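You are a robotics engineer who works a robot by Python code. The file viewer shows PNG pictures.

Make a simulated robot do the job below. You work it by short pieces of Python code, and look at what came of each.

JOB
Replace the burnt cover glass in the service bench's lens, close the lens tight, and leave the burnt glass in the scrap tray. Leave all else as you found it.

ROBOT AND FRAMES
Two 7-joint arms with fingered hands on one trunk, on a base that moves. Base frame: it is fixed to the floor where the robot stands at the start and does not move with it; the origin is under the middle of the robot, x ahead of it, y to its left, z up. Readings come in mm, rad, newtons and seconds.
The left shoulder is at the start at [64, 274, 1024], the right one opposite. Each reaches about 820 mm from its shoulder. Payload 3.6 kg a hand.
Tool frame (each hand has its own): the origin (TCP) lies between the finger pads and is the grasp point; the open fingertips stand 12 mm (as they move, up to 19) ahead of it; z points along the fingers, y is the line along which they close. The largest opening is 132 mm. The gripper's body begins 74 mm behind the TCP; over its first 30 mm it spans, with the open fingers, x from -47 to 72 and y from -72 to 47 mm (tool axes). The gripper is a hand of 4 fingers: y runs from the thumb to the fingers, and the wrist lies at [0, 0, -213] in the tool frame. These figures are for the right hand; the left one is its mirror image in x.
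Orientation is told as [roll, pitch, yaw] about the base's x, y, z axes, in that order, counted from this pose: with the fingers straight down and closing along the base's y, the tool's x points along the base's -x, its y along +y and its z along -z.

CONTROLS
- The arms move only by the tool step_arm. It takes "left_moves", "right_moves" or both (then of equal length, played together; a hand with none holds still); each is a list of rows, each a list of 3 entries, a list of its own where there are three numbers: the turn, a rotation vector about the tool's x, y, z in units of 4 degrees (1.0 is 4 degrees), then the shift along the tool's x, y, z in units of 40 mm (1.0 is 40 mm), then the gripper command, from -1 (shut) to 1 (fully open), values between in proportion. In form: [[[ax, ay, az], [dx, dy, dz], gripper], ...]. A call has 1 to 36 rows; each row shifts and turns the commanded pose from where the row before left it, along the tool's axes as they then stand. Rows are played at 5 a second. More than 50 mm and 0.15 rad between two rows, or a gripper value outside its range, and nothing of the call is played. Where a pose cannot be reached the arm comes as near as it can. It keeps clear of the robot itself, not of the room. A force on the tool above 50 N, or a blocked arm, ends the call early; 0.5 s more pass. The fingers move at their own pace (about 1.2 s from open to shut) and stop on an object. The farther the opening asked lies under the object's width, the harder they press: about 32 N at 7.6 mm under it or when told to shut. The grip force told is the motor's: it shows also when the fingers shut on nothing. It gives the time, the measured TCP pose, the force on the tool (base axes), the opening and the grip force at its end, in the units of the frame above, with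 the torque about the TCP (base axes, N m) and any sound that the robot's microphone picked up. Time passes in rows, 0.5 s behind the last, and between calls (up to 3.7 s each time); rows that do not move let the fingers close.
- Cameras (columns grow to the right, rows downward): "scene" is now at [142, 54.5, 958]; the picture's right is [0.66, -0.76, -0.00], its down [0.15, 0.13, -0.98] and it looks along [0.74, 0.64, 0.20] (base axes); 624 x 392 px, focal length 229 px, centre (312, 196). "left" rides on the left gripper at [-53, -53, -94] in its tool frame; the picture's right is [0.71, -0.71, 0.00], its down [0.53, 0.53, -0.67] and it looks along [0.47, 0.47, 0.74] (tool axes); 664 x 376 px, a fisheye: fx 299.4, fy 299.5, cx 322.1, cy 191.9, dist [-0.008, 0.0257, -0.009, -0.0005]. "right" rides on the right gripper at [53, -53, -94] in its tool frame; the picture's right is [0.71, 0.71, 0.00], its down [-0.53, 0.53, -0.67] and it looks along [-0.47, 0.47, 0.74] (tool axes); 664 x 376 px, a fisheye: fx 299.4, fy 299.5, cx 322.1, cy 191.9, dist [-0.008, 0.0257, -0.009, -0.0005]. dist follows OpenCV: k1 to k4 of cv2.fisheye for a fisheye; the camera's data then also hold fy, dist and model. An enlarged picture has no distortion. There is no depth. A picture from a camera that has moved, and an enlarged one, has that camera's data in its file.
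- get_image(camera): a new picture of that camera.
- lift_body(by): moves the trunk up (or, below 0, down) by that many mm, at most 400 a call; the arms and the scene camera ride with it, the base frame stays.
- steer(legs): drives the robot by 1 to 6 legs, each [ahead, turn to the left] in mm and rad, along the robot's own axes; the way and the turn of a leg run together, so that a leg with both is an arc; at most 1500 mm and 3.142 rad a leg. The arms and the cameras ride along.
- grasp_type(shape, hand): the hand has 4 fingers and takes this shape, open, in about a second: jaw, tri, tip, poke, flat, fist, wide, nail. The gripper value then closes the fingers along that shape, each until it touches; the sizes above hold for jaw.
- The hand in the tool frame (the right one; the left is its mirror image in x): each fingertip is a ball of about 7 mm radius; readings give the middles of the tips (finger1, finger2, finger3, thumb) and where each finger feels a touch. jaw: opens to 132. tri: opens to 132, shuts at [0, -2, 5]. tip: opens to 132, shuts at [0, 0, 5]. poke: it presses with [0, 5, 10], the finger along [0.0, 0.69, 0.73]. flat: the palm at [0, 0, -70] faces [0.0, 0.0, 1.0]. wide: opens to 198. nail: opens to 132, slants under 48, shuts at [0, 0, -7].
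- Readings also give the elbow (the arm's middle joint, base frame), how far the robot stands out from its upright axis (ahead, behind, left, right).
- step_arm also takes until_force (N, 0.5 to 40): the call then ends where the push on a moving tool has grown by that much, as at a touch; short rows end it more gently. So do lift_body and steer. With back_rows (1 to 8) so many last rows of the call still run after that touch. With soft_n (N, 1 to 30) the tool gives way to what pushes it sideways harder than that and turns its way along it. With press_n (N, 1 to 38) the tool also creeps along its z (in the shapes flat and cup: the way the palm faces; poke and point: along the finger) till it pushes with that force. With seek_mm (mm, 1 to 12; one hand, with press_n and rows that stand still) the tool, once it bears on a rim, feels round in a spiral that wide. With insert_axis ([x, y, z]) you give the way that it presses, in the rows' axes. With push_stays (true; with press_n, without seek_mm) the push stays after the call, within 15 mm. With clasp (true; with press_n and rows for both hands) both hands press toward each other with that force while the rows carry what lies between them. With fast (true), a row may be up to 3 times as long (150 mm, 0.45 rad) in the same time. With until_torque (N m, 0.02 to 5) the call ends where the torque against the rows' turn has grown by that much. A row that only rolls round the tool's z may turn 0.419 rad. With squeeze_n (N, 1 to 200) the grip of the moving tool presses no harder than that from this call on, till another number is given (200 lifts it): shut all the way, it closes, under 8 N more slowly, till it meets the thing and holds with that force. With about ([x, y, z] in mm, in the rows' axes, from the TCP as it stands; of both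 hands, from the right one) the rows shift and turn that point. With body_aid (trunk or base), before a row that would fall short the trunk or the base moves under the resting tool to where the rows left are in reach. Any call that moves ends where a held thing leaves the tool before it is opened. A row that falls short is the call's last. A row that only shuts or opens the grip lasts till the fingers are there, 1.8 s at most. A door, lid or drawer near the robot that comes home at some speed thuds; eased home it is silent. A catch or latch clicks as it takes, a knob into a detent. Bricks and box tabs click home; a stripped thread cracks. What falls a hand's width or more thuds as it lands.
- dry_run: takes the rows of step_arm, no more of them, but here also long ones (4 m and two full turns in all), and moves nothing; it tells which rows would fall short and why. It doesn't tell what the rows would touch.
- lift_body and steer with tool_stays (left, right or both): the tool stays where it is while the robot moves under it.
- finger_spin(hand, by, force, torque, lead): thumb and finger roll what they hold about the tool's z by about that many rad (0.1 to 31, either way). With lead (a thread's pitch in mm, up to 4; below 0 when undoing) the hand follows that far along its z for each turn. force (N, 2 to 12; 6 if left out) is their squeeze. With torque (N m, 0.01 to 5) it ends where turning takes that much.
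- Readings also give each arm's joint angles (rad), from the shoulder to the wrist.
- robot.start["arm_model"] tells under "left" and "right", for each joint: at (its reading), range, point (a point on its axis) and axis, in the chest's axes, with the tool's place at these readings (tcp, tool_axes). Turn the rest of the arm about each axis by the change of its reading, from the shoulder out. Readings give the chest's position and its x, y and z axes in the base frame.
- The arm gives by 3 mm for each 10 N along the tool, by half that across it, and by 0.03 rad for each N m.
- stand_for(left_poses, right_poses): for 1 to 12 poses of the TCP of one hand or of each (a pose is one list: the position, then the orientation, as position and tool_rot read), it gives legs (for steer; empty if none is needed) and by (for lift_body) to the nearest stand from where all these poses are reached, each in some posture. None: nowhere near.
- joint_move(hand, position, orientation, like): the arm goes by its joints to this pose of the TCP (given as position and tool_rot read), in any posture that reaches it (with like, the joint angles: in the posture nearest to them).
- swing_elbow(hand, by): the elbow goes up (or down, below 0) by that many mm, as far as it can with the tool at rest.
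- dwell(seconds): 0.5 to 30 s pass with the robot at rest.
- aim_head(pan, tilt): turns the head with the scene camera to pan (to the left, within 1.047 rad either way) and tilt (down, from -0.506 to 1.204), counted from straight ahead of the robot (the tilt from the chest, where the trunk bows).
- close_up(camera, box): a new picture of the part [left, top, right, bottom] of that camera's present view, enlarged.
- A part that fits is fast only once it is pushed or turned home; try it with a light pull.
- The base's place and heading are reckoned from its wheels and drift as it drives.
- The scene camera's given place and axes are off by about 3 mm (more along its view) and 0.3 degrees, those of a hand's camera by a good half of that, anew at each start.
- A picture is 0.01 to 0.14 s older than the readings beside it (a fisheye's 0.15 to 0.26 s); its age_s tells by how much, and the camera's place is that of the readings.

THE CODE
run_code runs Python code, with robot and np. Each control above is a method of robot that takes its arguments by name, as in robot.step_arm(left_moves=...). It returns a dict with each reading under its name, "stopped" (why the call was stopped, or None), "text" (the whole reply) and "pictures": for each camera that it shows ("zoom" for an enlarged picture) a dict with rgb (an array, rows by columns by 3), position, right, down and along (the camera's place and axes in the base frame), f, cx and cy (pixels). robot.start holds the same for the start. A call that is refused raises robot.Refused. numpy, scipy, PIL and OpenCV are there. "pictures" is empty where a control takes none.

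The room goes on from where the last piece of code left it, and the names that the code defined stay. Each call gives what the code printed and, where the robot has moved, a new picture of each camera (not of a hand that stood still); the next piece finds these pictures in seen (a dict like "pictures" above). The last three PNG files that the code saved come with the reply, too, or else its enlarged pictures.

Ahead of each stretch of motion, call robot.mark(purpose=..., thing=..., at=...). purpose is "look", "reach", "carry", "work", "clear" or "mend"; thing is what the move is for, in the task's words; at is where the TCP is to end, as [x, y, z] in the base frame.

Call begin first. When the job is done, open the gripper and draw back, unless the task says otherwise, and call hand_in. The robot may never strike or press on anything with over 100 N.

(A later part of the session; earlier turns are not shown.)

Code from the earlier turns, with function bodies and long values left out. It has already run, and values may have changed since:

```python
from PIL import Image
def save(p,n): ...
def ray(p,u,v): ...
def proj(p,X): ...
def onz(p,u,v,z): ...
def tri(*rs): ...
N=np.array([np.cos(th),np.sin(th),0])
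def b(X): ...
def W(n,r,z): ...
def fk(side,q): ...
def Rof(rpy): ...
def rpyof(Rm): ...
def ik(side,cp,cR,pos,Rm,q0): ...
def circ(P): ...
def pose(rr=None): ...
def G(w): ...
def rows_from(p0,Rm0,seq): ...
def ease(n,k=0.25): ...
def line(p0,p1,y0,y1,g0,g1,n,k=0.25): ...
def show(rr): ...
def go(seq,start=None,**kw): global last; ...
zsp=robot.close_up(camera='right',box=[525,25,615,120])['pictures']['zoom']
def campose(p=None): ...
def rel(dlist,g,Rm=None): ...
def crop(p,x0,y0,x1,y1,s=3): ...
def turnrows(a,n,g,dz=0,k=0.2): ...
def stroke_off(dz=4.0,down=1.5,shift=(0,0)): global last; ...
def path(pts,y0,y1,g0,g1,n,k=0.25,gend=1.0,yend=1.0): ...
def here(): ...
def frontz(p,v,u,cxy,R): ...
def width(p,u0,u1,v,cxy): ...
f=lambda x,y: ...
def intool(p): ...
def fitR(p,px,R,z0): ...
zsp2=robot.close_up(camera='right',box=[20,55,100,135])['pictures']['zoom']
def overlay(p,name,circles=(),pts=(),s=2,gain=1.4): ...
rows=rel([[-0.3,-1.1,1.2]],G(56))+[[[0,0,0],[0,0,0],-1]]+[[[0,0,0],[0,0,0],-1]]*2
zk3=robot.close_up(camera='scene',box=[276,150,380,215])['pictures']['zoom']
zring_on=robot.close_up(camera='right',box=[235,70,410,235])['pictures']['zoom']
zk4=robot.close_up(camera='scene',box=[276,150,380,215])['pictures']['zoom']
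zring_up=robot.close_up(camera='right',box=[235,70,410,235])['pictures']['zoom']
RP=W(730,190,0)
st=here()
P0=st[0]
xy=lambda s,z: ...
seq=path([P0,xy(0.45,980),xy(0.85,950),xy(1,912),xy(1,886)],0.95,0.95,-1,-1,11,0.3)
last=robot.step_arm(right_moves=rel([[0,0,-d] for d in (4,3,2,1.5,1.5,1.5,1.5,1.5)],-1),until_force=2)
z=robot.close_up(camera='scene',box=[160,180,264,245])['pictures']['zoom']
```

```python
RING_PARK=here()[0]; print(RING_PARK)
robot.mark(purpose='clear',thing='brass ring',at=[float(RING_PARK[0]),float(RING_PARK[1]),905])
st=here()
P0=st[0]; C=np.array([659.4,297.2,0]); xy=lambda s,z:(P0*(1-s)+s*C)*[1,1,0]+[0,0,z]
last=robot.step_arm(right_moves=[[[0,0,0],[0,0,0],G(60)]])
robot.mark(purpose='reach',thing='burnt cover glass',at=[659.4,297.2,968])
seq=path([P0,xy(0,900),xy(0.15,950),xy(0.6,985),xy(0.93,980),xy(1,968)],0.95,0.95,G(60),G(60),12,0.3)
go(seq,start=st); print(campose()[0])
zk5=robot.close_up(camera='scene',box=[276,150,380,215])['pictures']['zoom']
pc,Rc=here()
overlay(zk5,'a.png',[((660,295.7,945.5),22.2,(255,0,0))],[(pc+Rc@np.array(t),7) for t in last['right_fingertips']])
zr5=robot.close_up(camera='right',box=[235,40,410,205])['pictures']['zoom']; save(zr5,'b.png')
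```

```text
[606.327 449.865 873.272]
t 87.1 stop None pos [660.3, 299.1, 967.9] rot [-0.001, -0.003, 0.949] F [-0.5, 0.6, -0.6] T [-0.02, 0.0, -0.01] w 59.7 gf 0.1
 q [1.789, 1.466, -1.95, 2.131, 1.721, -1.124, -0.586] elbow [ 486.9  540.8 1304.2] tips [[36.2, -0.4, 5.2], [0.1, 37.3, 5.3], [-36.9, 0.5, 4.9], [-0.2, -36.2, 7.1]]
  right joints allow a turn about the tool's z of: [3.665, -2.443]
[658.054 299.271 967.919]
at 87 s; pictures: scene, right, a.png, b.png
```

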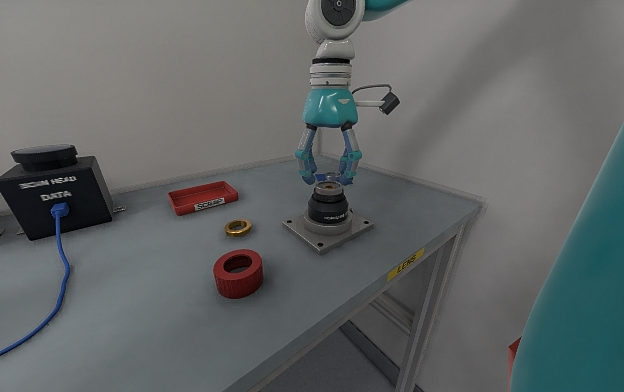

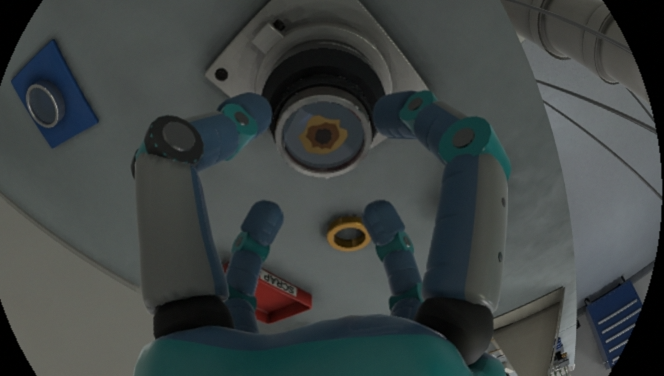

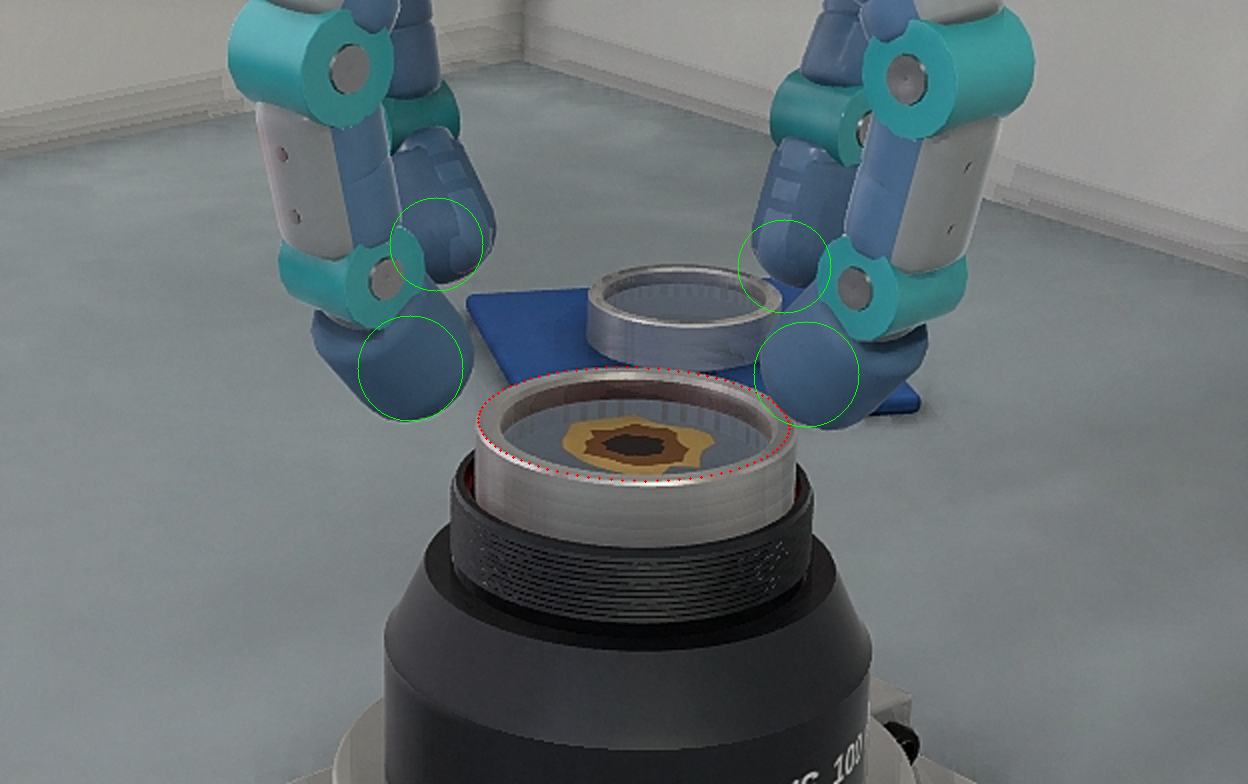

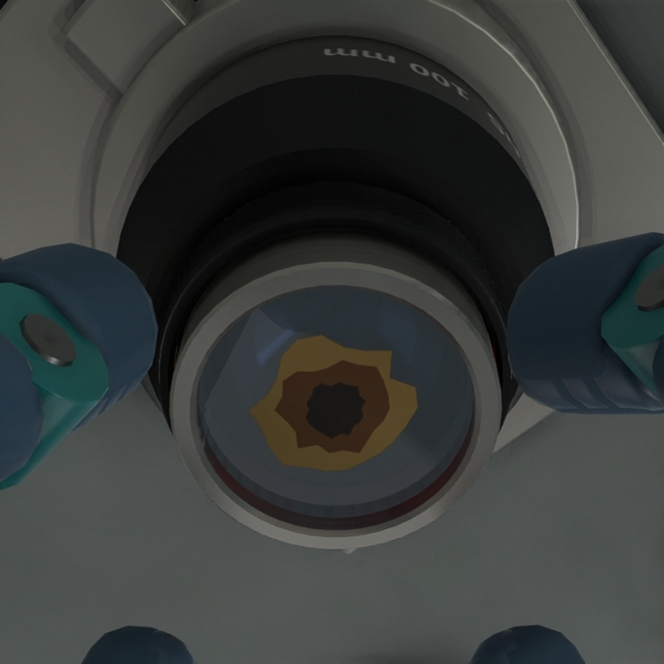

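```python
ref,_=fitR(intool(zring_up),[(141,405),(334,253),(527,405),(334,557)],22.7,0); print('ring in hand',ref,_)
c5,_=fitR(intool(zr5),[(171,406),(336,262),(501,406),(336,549)],22.7,20); print('cell',c5,_)
Rw=Rof([0,0,0.95]); print('offset base',Rw@(c5-ref))
print('scene offset mm (to the right)',(635-(474+757)/2)/2*0.275,(635-(496+752)/2)/2*0.3)
```

```text
ring in hand [-1.292  1.566  2.505] 0.02
cell [ 0.609  0.154 25.281] 0.05
offset base [  0.043  -2.367 -22.776]
scene offset mm (to the right) 2.6812500000000004 1.65
at 87 s; pictures: none, as the robot has not moved
```

```python
robot.mark(purpose='reach',thing='burnt cover glass',at=[659.2,296.9,946.8])
s=np.diff(np.r_[0,ease(4,0.4)])
rows=rel([np.array([0.0,-2.2,-21.1])*x for x in s],G(57))
last=robot.step_arm(right_moves=rows); show(last); print(campose()[0])
zk6=robot.close_up(camera='scene',box=[276,150,380,215])['pictures']['zoom']
pc,Rc=here()
overlay(zk6,'a.png',[],[(pc+Rc@np.array(t),7) for t in last['right_fingertips']])
zr6=robot.close_up(camera='right',box=[235,70,410,235])['pictures']['zoom']; save(zr6,'b.png')
```

```text
t 88.3 stop None pos [658.7, 297.2, 947.6] rot [-0.001, -0.003, 0.949] F [-0.9, -0.3, -0.2] T [-0.03, 0.01, 0.0] w 57.0 gf 0.2
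 q [1.74, 1.45, -1.963, 2.133, 1.669, -1.079, -0.564] elbow [ 491.   535.2 1297.2] tips [[34.9, 0.1, 5.9], [0.4, 35.0, 5.2], [-34.5, 0.1, 5.4], [0.4, -34.9, 4.7]]
  right joints allow a turn about the tool's z of: [3.491, -2.443]
[658.668 297.689 945.685]
at 88 s; pictures: scene, right, a.png, b.png
```

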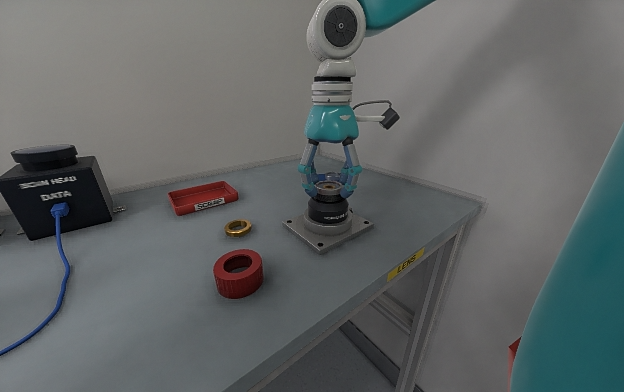

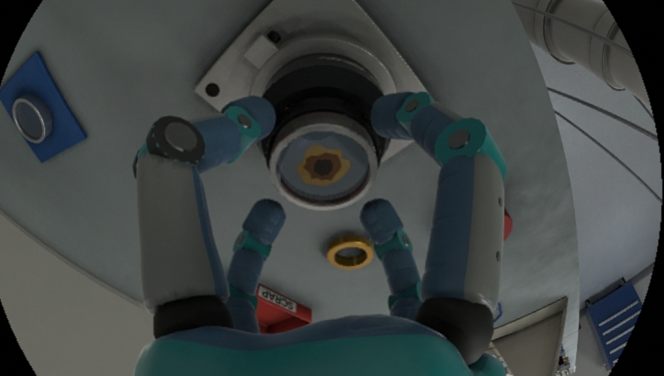

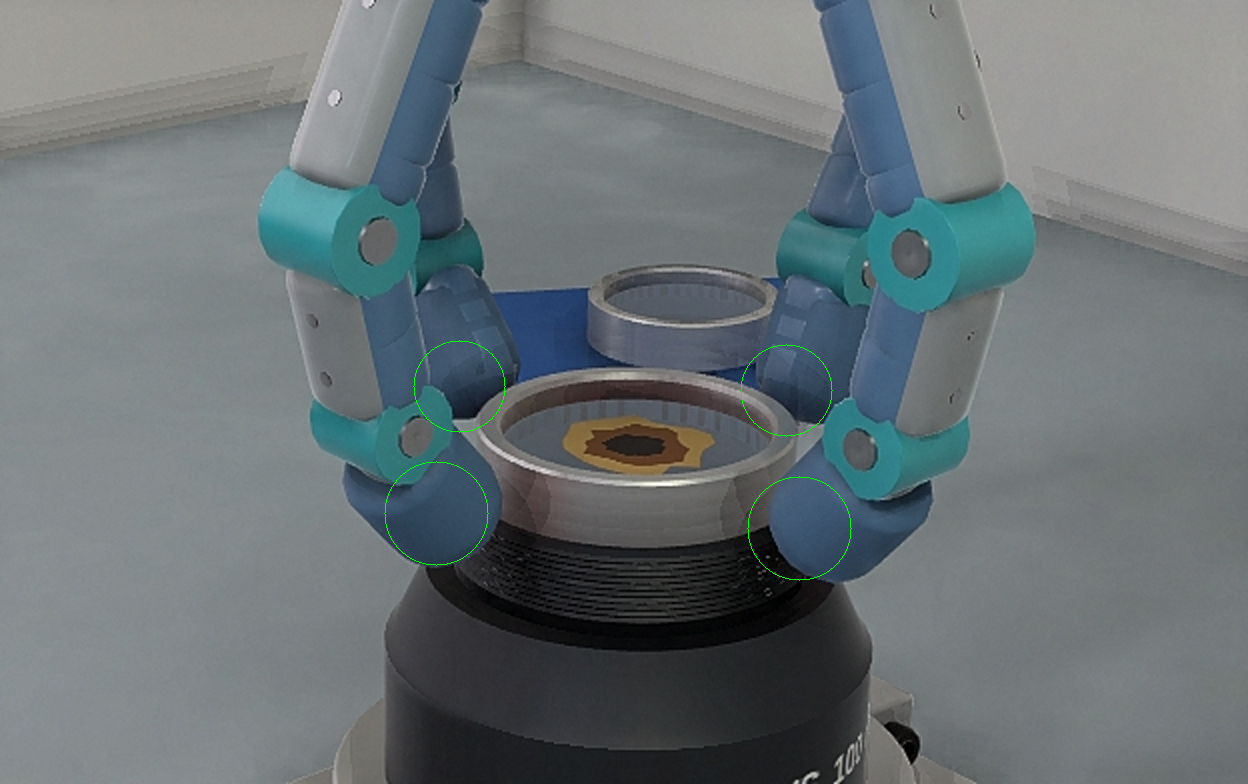

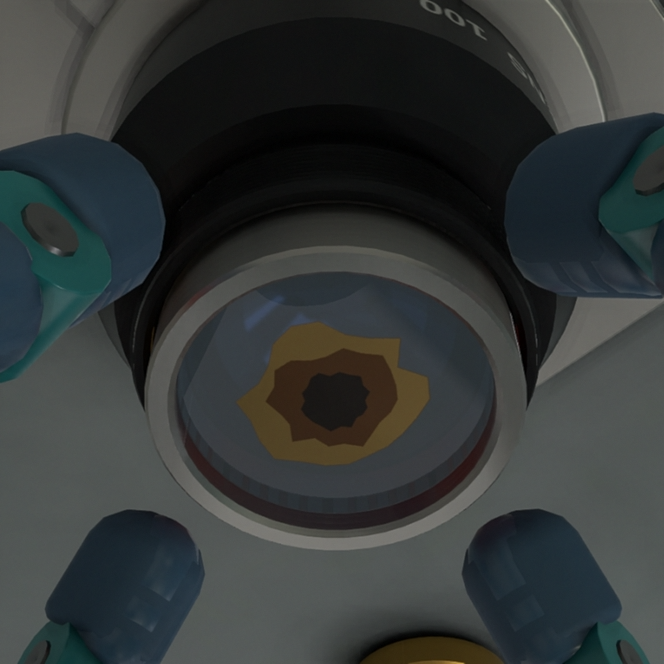

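```python
c6,_=fitR(intool(zr6),[(146,398),(336,246),(527,398),(336,549)],22.7,5); print('cell',c6,_, Rw@(c6-ref))
rows=rel([[-0.2,0,-0.4]],-1)+[[[0,0,0],[0,0,0],-1]]*5
last=robot.step_arm(right_moves=rows,squeeze_n=9); show(last); print(campose()[0])
zk7=robot.close_up(camera='scene',box=[276,150,380,215])['pictures']['zoom']
overlay(zk7,'a.png')
zold_on=robot.close_up(camera='right',box=[235,70,410,235])['pictures']['zoom']; save(zold_on,'b.png')
```

```text
cell [-1.205  1.892  4.202] 0.02 [-0.317  0.119 -1.697]
t 90.1 stop None pos [658.5, 297.2, 947.7] rot [-0.001, -0.003, 0.949] F [0.3, -0.5, -0.4] T [0.0, 0.02, -0.02] w 41.5 gf 8.6
 q [1.74, 1.45, -1.962, 2.133, 1.67, -1.079, -0.564] elbow [ 491.   535.2 1297.2] tips [[26.1, -0.6, 5.1], [0.5, 26.9, 4.3], [-26.6, 0.4, 5.0], [0.4, -27.1, 5.4]]
  right_mean force: [-0.04, -0.09, 0.07]
  right_touch: [[22.6, -0.2, 5.5], [-0.2, 23.5, 5.2], [-24.2, -0.1, 5.5], [-0.2, -22.5, 4.8]]
  right joints allow a turn about the tool's z of: [3.491, -2.443]
[658.487 297.696 945.701]
at 90 s; pictures: scene, right, a.png, b.png
```

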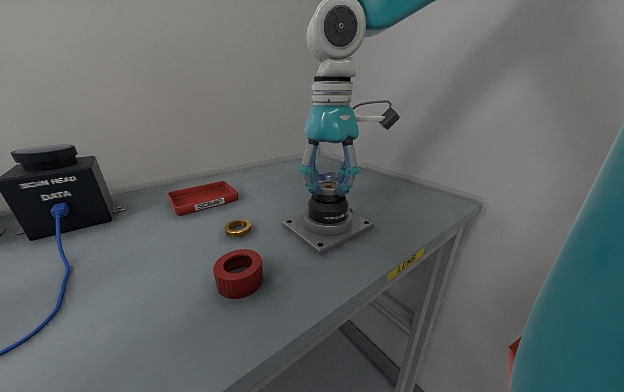

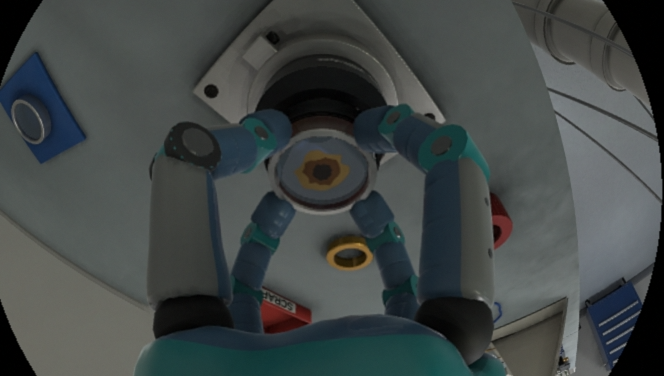

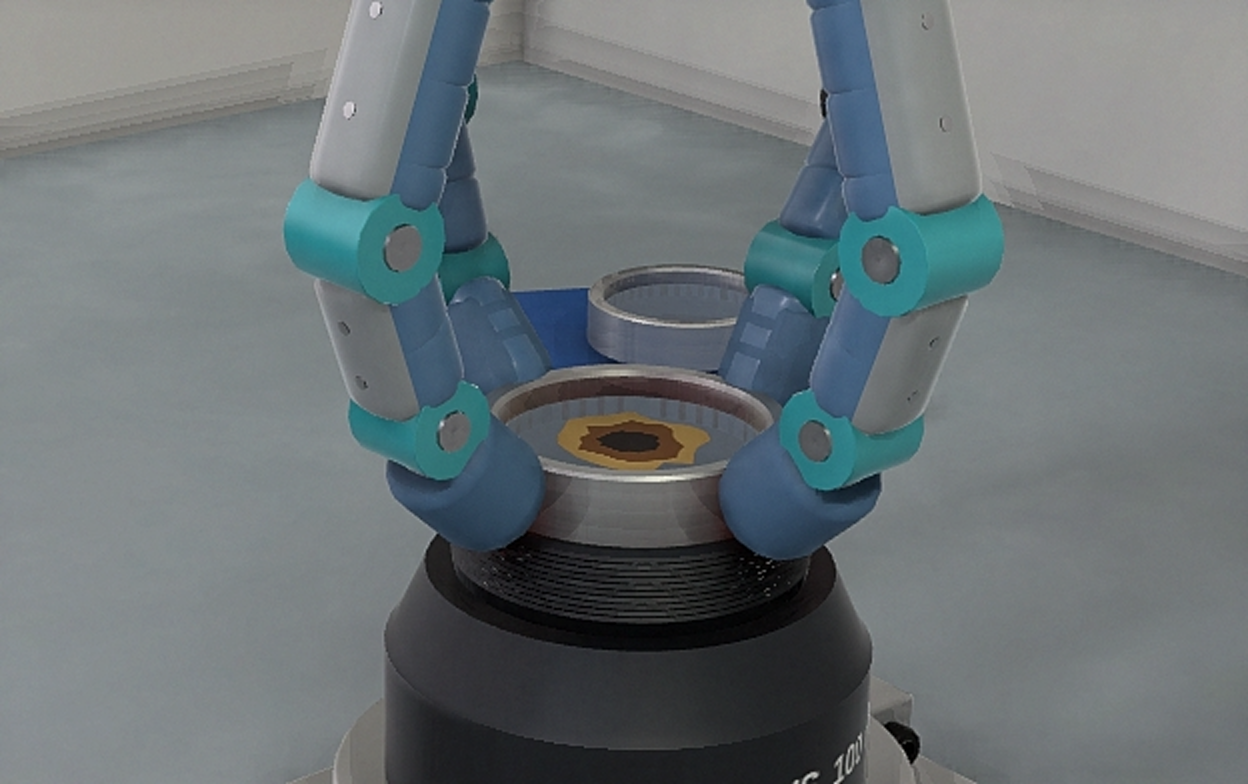

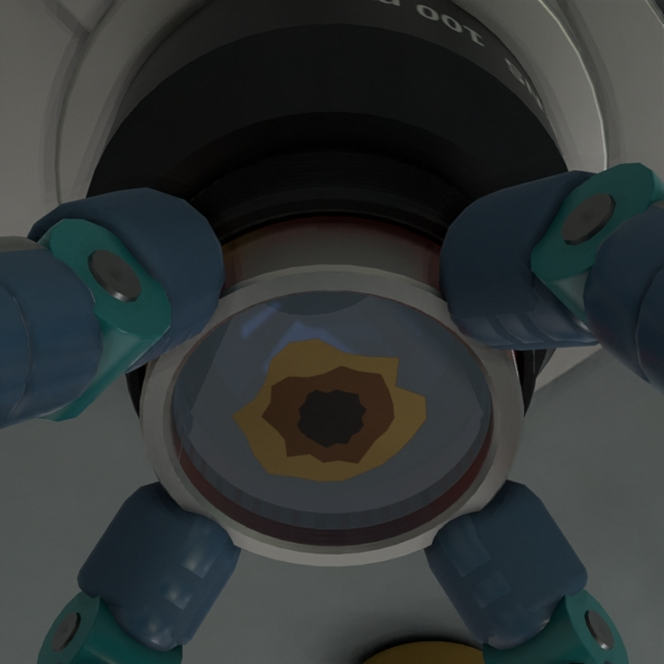

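```python
OLD_ON=dict(read=last['right_position'],cam=campose()[0])
robot.mark(purpose='carry',thing='burnt cover glass',at=[658.6,297.3,977])
last=robot.step_arm(right_moves=rel([[0,0,d] for d in (2,4,7,9,8)],-1)); show(last); print(campose()[0])
zk8=robot.close_up(camera='scene',box=[276,150,380,215])['pictures']['zoom']
overlay(zk8,'a.png')
zold_up=robot.close_up(camera='right',box=[235,70,410,235])['pictures']['zoom']; save(zold_up,'b.png')
zt2=robot.close_up(camera='scene',box=[152,165,256,230])['pictures']['zoom']
ztr=robot.close_up(camera='right',box=[215,235,325,345])['pictures']['zoom']
Image.fromarray(np.vstack([np.pad(zt2['rgb'],((0,0),(0,40),(0,0))),ztr['rgb']])).save('c.png')
```

```text
t 91.5 stop None pos [658.0, 295.8, 977.2] rot [-0.001, -0.004, 0.949] F [-0.3, 0.0, 0.9] T [0.03, 0.03, 0.0] w 41.5 gf 9.4
 q [1.792, 1.485, -1.923, 2.143, 1.731, -1.152, -0.59] elbow [ 481.5  542.5 1304. ] tips [[26.1, -0.6, 5.1], [0.5, 26.9, 4.3], [-26.6, 0.4, 5.0], [0.4, -27.1, 5.4]]
  right_touch: [[22.0, 0.0, 4.9], [0.5, 23.3, 4.3], [-24.3, -0.3, 5.4], [0.3, -21.4, 5.4]]
  right joints allow a turn about the tool's z of: [3.665, -2.269]
[657.643 297.228 976.753]
at 92 s; pictures: scene, right, a.png, b.png, c.png
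```

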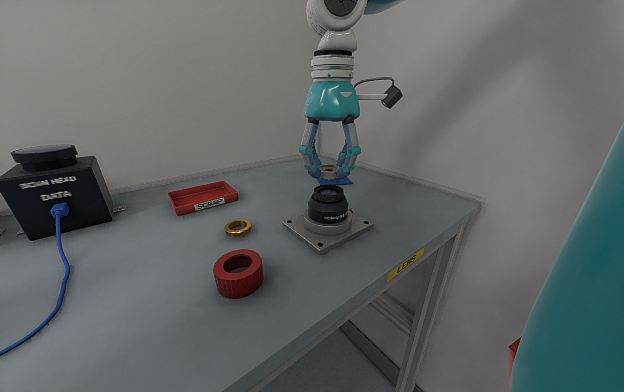

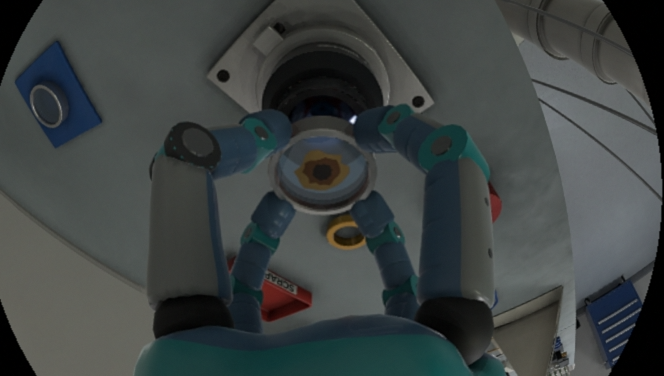

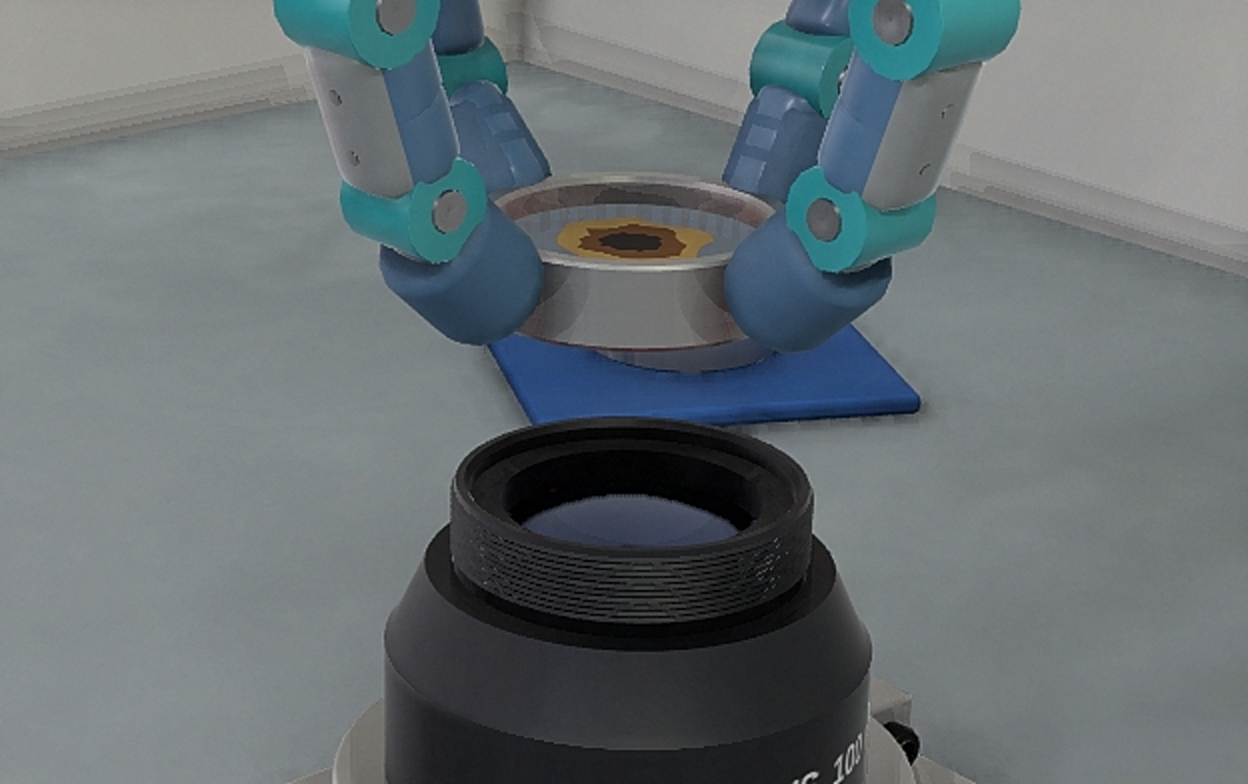

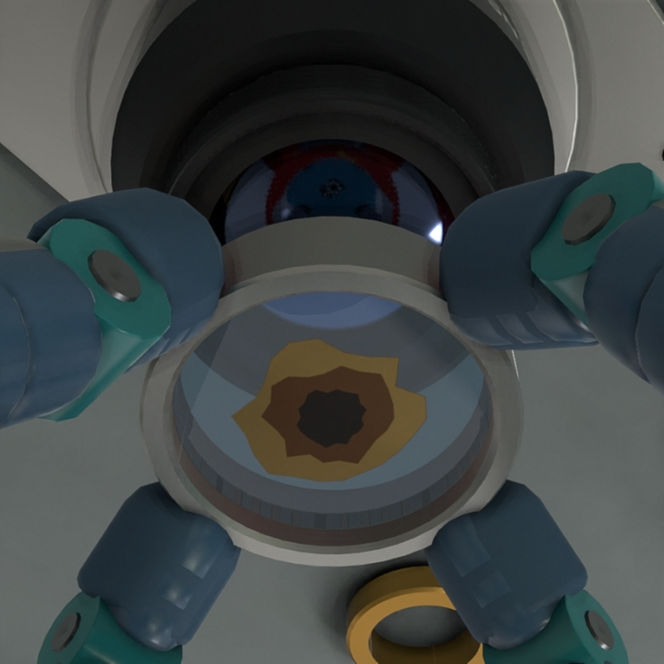

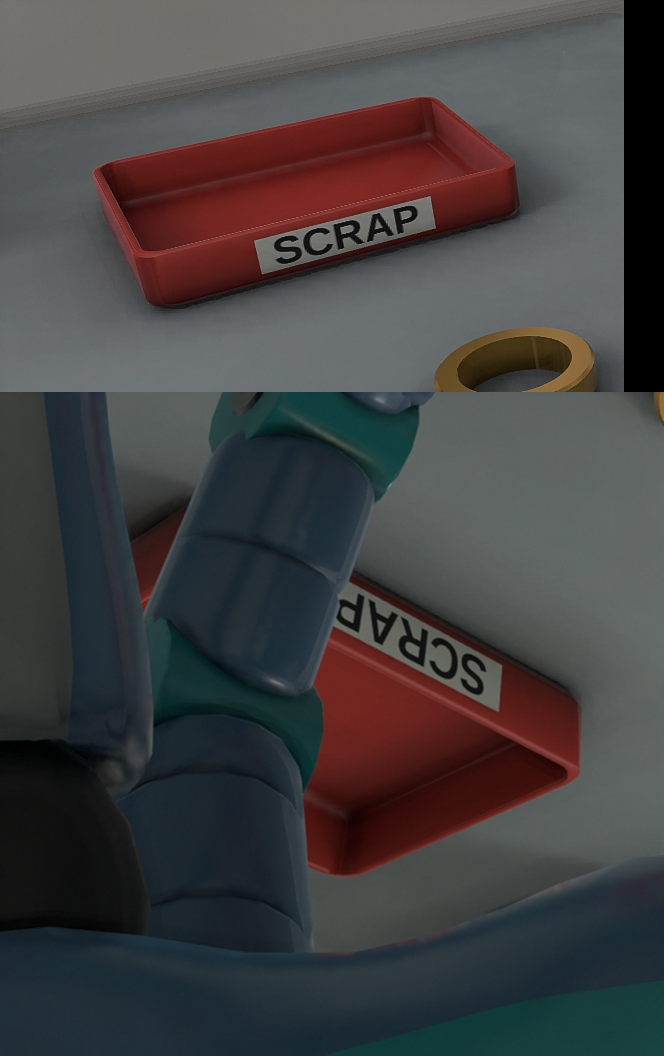

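```python
for nm,a,c in [('FL',(139,258),(581,776-392)),('BL',(92,168),(343,878-392)),('label',(255,240),(499,711-392))]:
    X,e=tri(ray(zt2,*a),ray(ztr,*c)); print(nm,X,b(X),e)
T=[onz(zt2,*q,882) for q in [(92,167),(433,96),(518,163),(139,258)]];print([b(t) for t in T],np.mean(T,0))
print(b(onz(zt2,160,307,862.5)),b(onz(zt2,518,213,862.5)))
TP=np.mean(T,0)*[1,1,0]
st=here(); P0=st[0]; xy=lambda s,z:(P0*(1-s)+s*TP)*[1,1,0]+[0,0,z]
for yw in (0.11,1.68):
    seq=path([P0,xy(0.5,975),xy(0.88,945),xy(1,915),xy(1,880)],0.95,yw,-1,-1,14,0.3)
    print(robot.dry_run(right_moves=rows_from(*st,seq))['text'])
cR=np.array(last['chest axes']).T; cp=np.array(last['chest position'])
print(ik('right',cp,cR,TP+[0,0,880],Rof([0,0,0.11]),np.array(last['right_joint angles'])))
```

```text
FL [622.29  592.759 886.308] [851.7 115.  886.3] [2.16, 2.16]
BL [680.84  666.496 886.033] [945.8 114.6 886. ] [1.99, 1.99]
label [646.329 568.536 883.743] [847.8 148.9 883.7] [1.83, 1.83]
[array([952.4, 115.5, 882. ]), array([950.8, 244. , 882. ]), array([857.2, 245.2, 882. ]), array([856.4, 115.9, 882. ])] [705.932 593.037 882.   ]
[857.1 118.1 862.5] [855.3 241.8 862.5]
right hand would fall short: row 11, 12, 14 (row 11: the arm is stretched; short by 10.0 mm and 0.017 rad; the last pose is in reach with the trunk moved by -100.0 mm; with body_aid the robot looks for a place from which the rows are in reach)
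right fingertips at the last pose, as now bent (base frame): [[682.0, 590.0, 875.0], [705.0, 620.0, 875.0], [735.0, 596.0, 875.0], [710.0, 566.0, 875.0]]
right hand would fall short: row 11, 12, 14 (row 11: the arm is stretched; short by 10.0 mm and 0.017 rad; the last pose is in reach with the trunk moved by -100.0 mm; with body_aid the robot looks for a place from which the rows are in reach)
right fingertips at the last pose, as now bent (base frame): [[710.0, 567.0, 875.0], [681.0, 590.0, 875.0], [704.0, 621.0, 875.0], [734.0, 596.0, 875.0]]
(array([ 1.418,  0.285, -1.276,  0.2  ,  1.541, -1.375, -0.474]), np.float64(15.281911422717), array([ 568.99 ,  321.653, 1143.493]))
at 92 s; pictures: scene
```

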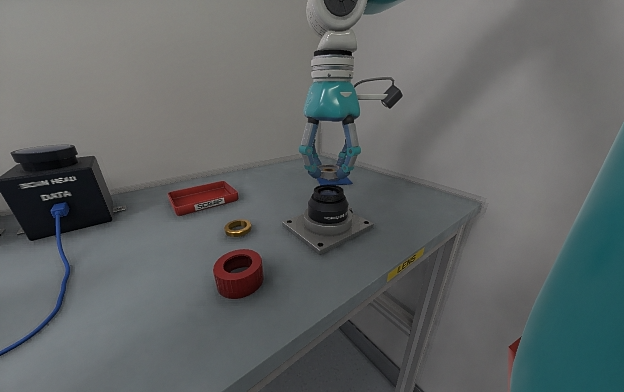

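```python
TP=W(901,182,0)
robot.mark(purpose='carry',thing='burnt cover glass',at=[float(TP[0]),float(TP[1]),880])
last=robot.steer(legs=[[55,0]]); show(last); print(last['robot x, y, heading'])
st=here(); P0=st[0]; y0=rpyof(st[1])[2]; xy=lambda s,z:(P0*(1-s)+s*TP)*[1,1,0]+[0,0,z]
seq=path([P0,xy(0.5,972),xy(0.9,945),xy(1,920)],y0,0.11,-1,-1,11,0.3)
seq2=seq+[(TP+[0,0,z],Rof([0,0,0.11]),-1) for z in (900,878)]
print(robot.dry_run(right_moves=rows_from(*st,seq2))['text'])
```

```text
t 93.0 stop None pos [686.1, 343.5, 976.7] rot [-0.001, -0.003, 0.949] F [0.7, 0.4, -0.9] T [-0.02, -0.03, 0.02] w 41.6 gf 9.0
 q [1.791, 1.484, -1.925, 2.14, 1.731, -1.152, -0.59] elbow [ 535.6  530.7 1305.5] tips [[26.1, -0.6, 5.1], [0.5, 26.9, 4.3], [-26.6, 0.4, 5.0], [0.4, -27.1, 5.4]]
  right_touch: [[21.7, 0.0, 4.9], [0.5, 23.1, 5.0], [-23.7, 0.3, 4.5], [0.0, -21.7, 5.0]]
[194.8, 196.4, 1.037]
every row is in reach
right fingertips at the last pose, as now bent (base frame): [[680.0, 587.0, 873.0], [703.0, 616.0, 873.0], [734.0, 592.0, 873.0], [709.0, 563.0, 873.0]]
at 93 s; pictures: scene, right, left
```

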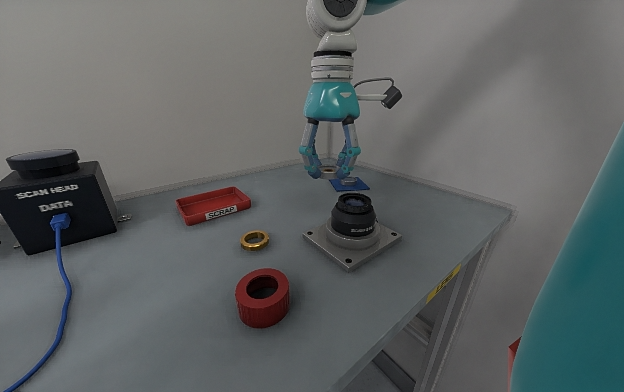

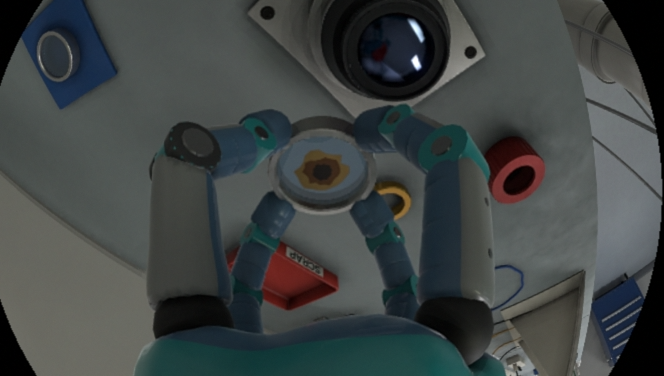

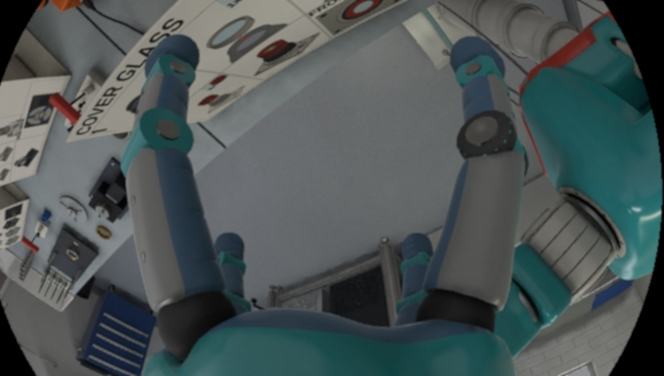

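```python
zseat=robot.close_up(camera='right',box=[335,0,450,110])['pictures']['zoom']; overlay(zseat,'b.png',s=1,gain=2.5)
go(seq,start=st); print(campose()[0])
zt3=robot.close_up(camera='scene',box=[160,165,264,230])['pictures']['zoom']; overlay(zt3,'a.png')
```

```text
t 95.8 stop None pos [705.5, 590.3, 919.7] rot [0.0, 0.0, 0.112] F [-0.3, 0.5, -1.1] T [0.01, 0.03, -0.04] w 41.3 gf 9.3
 q [1.6, 0.653, -1.82, 0.965, 1.983, -1.215, -0.117] elbow [ 670.4  327.6 1222.1] tips [[26.1, -0.6, 5.1], [0.5, 26.9, 4.3], [-26.6, 0.4, 5.0], [0.4, -27.1, 5.4]]
  right_touch: [[21.0, -0.2, 4.8], [0.2, 23.5, 4.8], [-24.2, -0.4, 5.0], [0.4, -22.4, 4.3]]
  right joints allow a turn about the tool's z of: [3.316, -2.793]
[705.586 590.372 918.646]
at 96 s; pictures: scene, right, b.png, a.png
```

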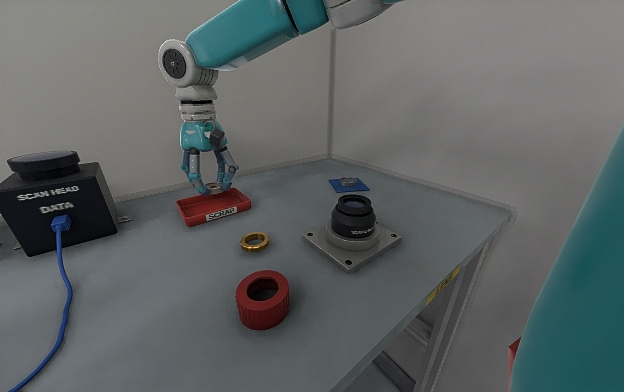

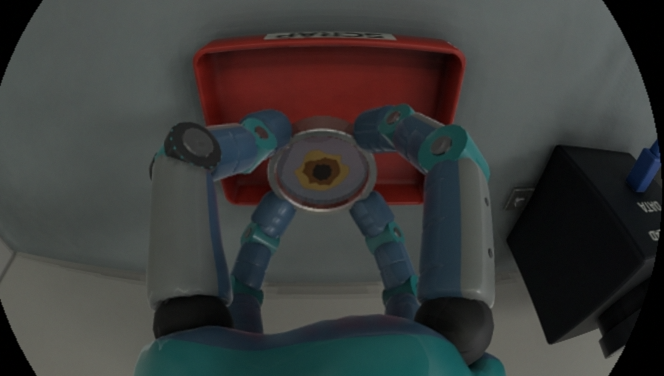

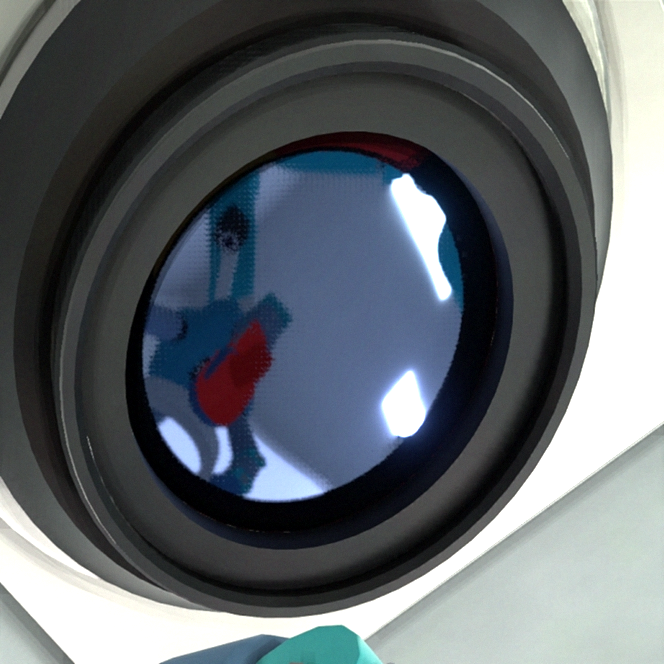

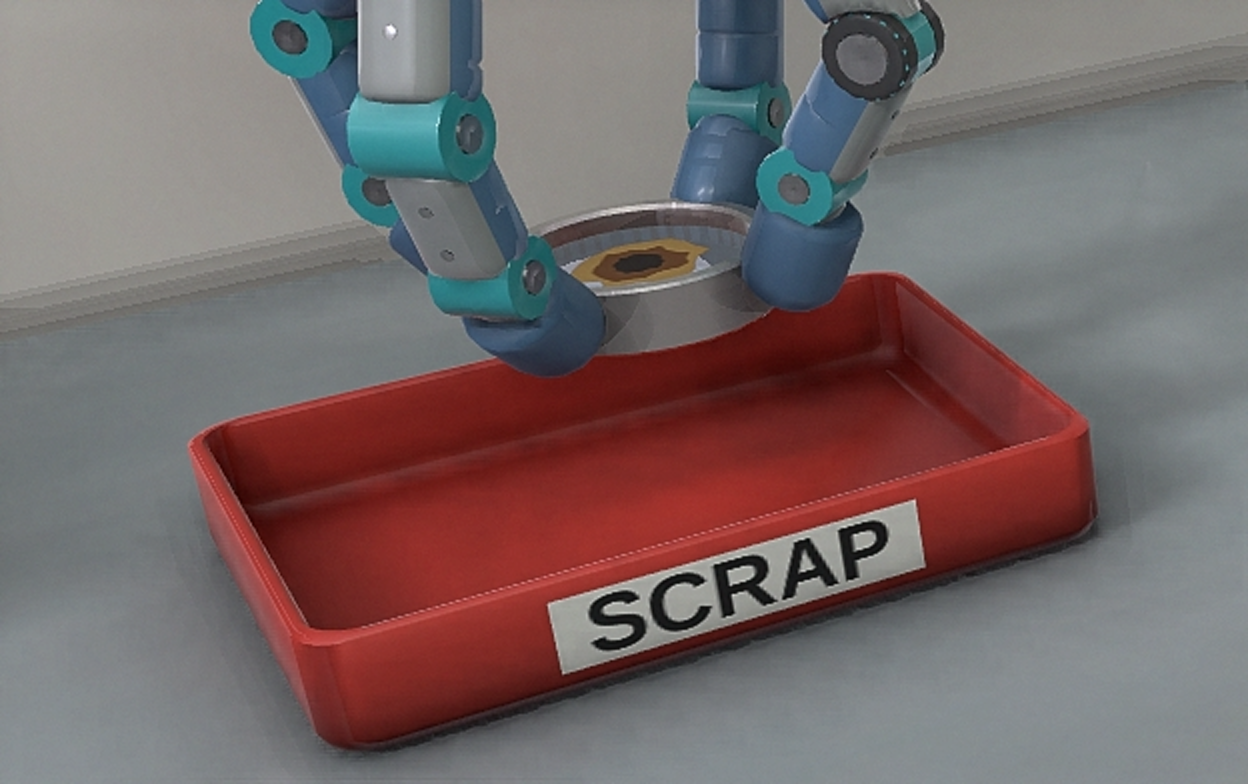

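```python
pr=robot.get_image(camera='right')['pictures']['right']
print([b(onz(pr,*q,883)) for q in [(235,39),(425,40),(245,204),(412,204),(194,62),(466,62)]], b(campose(pr)[0]))
ed=[b(onz(pr,*q,883)) for q in [(235,39),(425,40),(245,204),(412,204)]]
dn=float(np.clip(np.mean([e[0] for e in ed])-b(campose(pr)[0])[0]-2,-5,5)); print(dn)
rows=rel([N*dn*0.5+[0,0,-8],N*dn*0.5+[0,0,-12],[0,0,-9],[0,0,-4]],-1)
last=robot.step_arm(right_moves=rows); show(last)
last=robot.step_arm(right_moves=rel([[0,0,-d] for d in (3,2,2,1.5,1.5,1.5,1.5,1.5)],-1),until_force=2); show(last)
print(campose()[0])
zt3=robot.close_up(camera='scene',box=[160,165,264,230])['pictures']['zoom']; overlay(zt3,'a.png')
```

```text
[array([854.4, 219.8, 883. ]), array([853.9, 136.9, 883. ]), array([953.9, 229.6, 883. ]), array([953.5, 125.7, 883. ]), array([863.2, 241.1, 883. ]), array([861.8, 114.8, 883. ])] [901.9 181.5 918.6]
0.024999999999977263
t 97.0 stop None pos [705.4, 589.6, 887.6] rot [0.0, 0.0, 0.112] F [-1.0, 0.4, -0.2] T [-0.01, -0.02, -0.05] w 41.8 gf 9.1
 q [1.541, 0.616, -1.815, 0.923, 1.957, -1.176, -0.127] elbow [ 672.3  325.9 1201.2] tips [[26.1, -0.6, 5.1], [0.5, 26.9, 4.3], [-26.6, 0.4, 5.0], [0.4, -27.1, 5.4]]
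  right_touch: [[21.8, 0.8, 5.2], [0.1, 22.8, 4.9], [-24.3, -0.3, 5.7], [-0.1, -21.7, 5.0]]
  right joints allow a turn about the tool's z of: [3.316, -2.793]
t 98.8 stop stopped in row 6 (right hand): the force on the tool changed by as much as was asked; the commanded pose now lies on the row's line, as far along as the tool got pos [705.6, 590.0, 878.6] rot [0.0, 0.0, 0.112] F [-0.3, 0.2, 1.0] T [-0.03, 0.0, 0.02] w 42.2 gf 9.5
 q [1.524, 0.607, -1.812, 0.911, 1.948, -1.168, -0.131] elbow [ 670.9  323.3 1198. ] tips [[26.1, -0.6, 5.1], [0.5, 26.9, 4.3], [-26.6, 0.4, 5.0], [0.3, -26.3, 4.9]]
  right_touch: [[21.3, 0.6, 4.8], [0.0, 22.2, 5.0], [-24.6, -0.3, 5.3], [-0.3, -23.0, 5.0]]
  right joints allow a turn about the tool's z of: [3.316, -2.793]
  stopped in row 6 (right hand): the force on the tool changed by as much as was asked; the commanded pose now lies on the row's line, as far along as the tool got
[703.43  590.31  879.367]
at 99 s; pictures: scene, right, a.png
```

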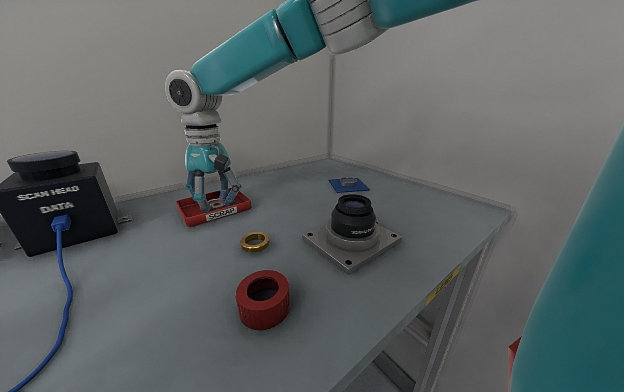

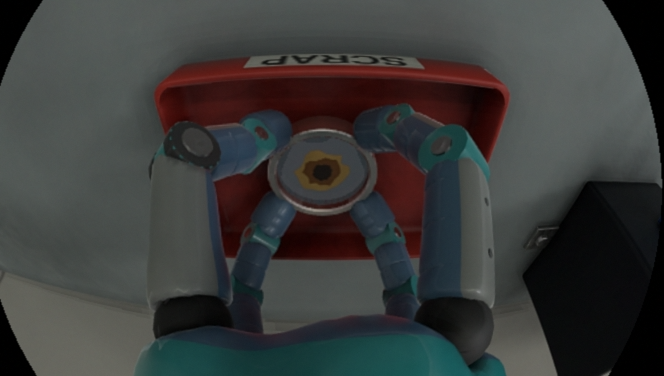

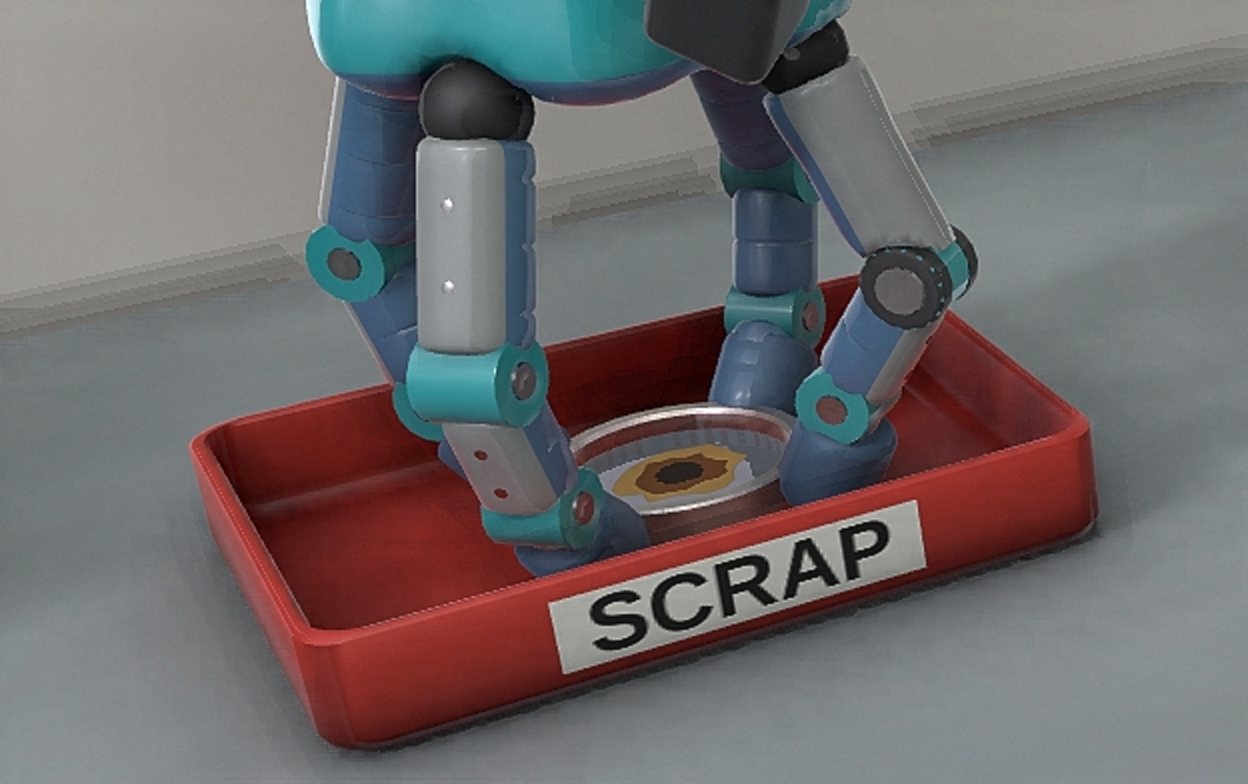

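```python
zsp3=robot.close_up(camera='scene',box=[297,152,401,217])['pictures']['zoom']
print([ (z,circ([onz(zsp,*q,z) for q in [(178,463),(210,494),(373,358),(340,325),(260,355),(300,455)]])[0], circ([onz(zsp2,*q,z) for q in [(219,308),(250,279),(469,440),(430,475),(380,320),(300,412)]])[0]) for z in (876,878)])
st=here(); P0=st[0]
robot.mark(purpose='clear',thing='burnt cover glass',at=[float(P0[0]),float(P0[1]),915])
last=robot.step_arm(right_moves=[[[0,0,0],[0,0,0],G(53)]])
SP=np.array([914.5,326.5,0]); xy=lambda s,z:(P0*(1-s)+s*SP)*[1,1,0]+[0,0,z]
robot.mark(purpose='reach',thing='new cover glass',at=[914.5,326.5,905])
seq=path([P0,xy(0,908),xy(0.08,935),xy(0.5,950),xy(0.92,928),xy(1,905)],0.11,0.95,G(53),G(62),15,0.3)
ss=np.r_[0,0,0,ease(12,0.2)]
seq=[(p_,Rof([0,0,0.11+0.84*s]),G(53)+(G(62)-G(53))*s) for (p_,_,_),s in zip(seq,ss)]
go(seq,start=st); print(campose()[0])
zr9=robot.close_up(camera='right',box=[235,40,410,205])['pictures']['zoom']; overlay(zr9,'b.png',s=1)
zsp3=robot.close_up(camera='scene',box=[297,142,401,207])['pictures']['zoom']; overlay(zsp3,'a.png')
```

```text
[(876, array([917.85 , 327.279]), array([914.598, 327.777])), (878, array([915.6  , 327.659]), array([912.189, 326.739]))]
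t 103.5 stop None pos [913.4, 325.1, 904.8] rot [0.0, -0.004, 0.945] F [0.6, 0.6, -0.3] T [0.02, 0.03, 0.01] w 61.6 gf 0.0
 q [1.391, 1.389, -1.801, 1.276, 1.929, -1.114, -1.421] elbow [ 559.4  534.8 1234.8] tips [[37.2, 0.2, 5.4], [-0.4, 37.2, 4.5], [-36.6, 0.5, 5.3], [0.2, -37.3, 5.3]]
  right joints allow a turn about the tool's z of: [4.538, -1.571]
[912.23  326.595 904.39 ]
at 103 s; pictures: scene, right, b.png, a.png
```

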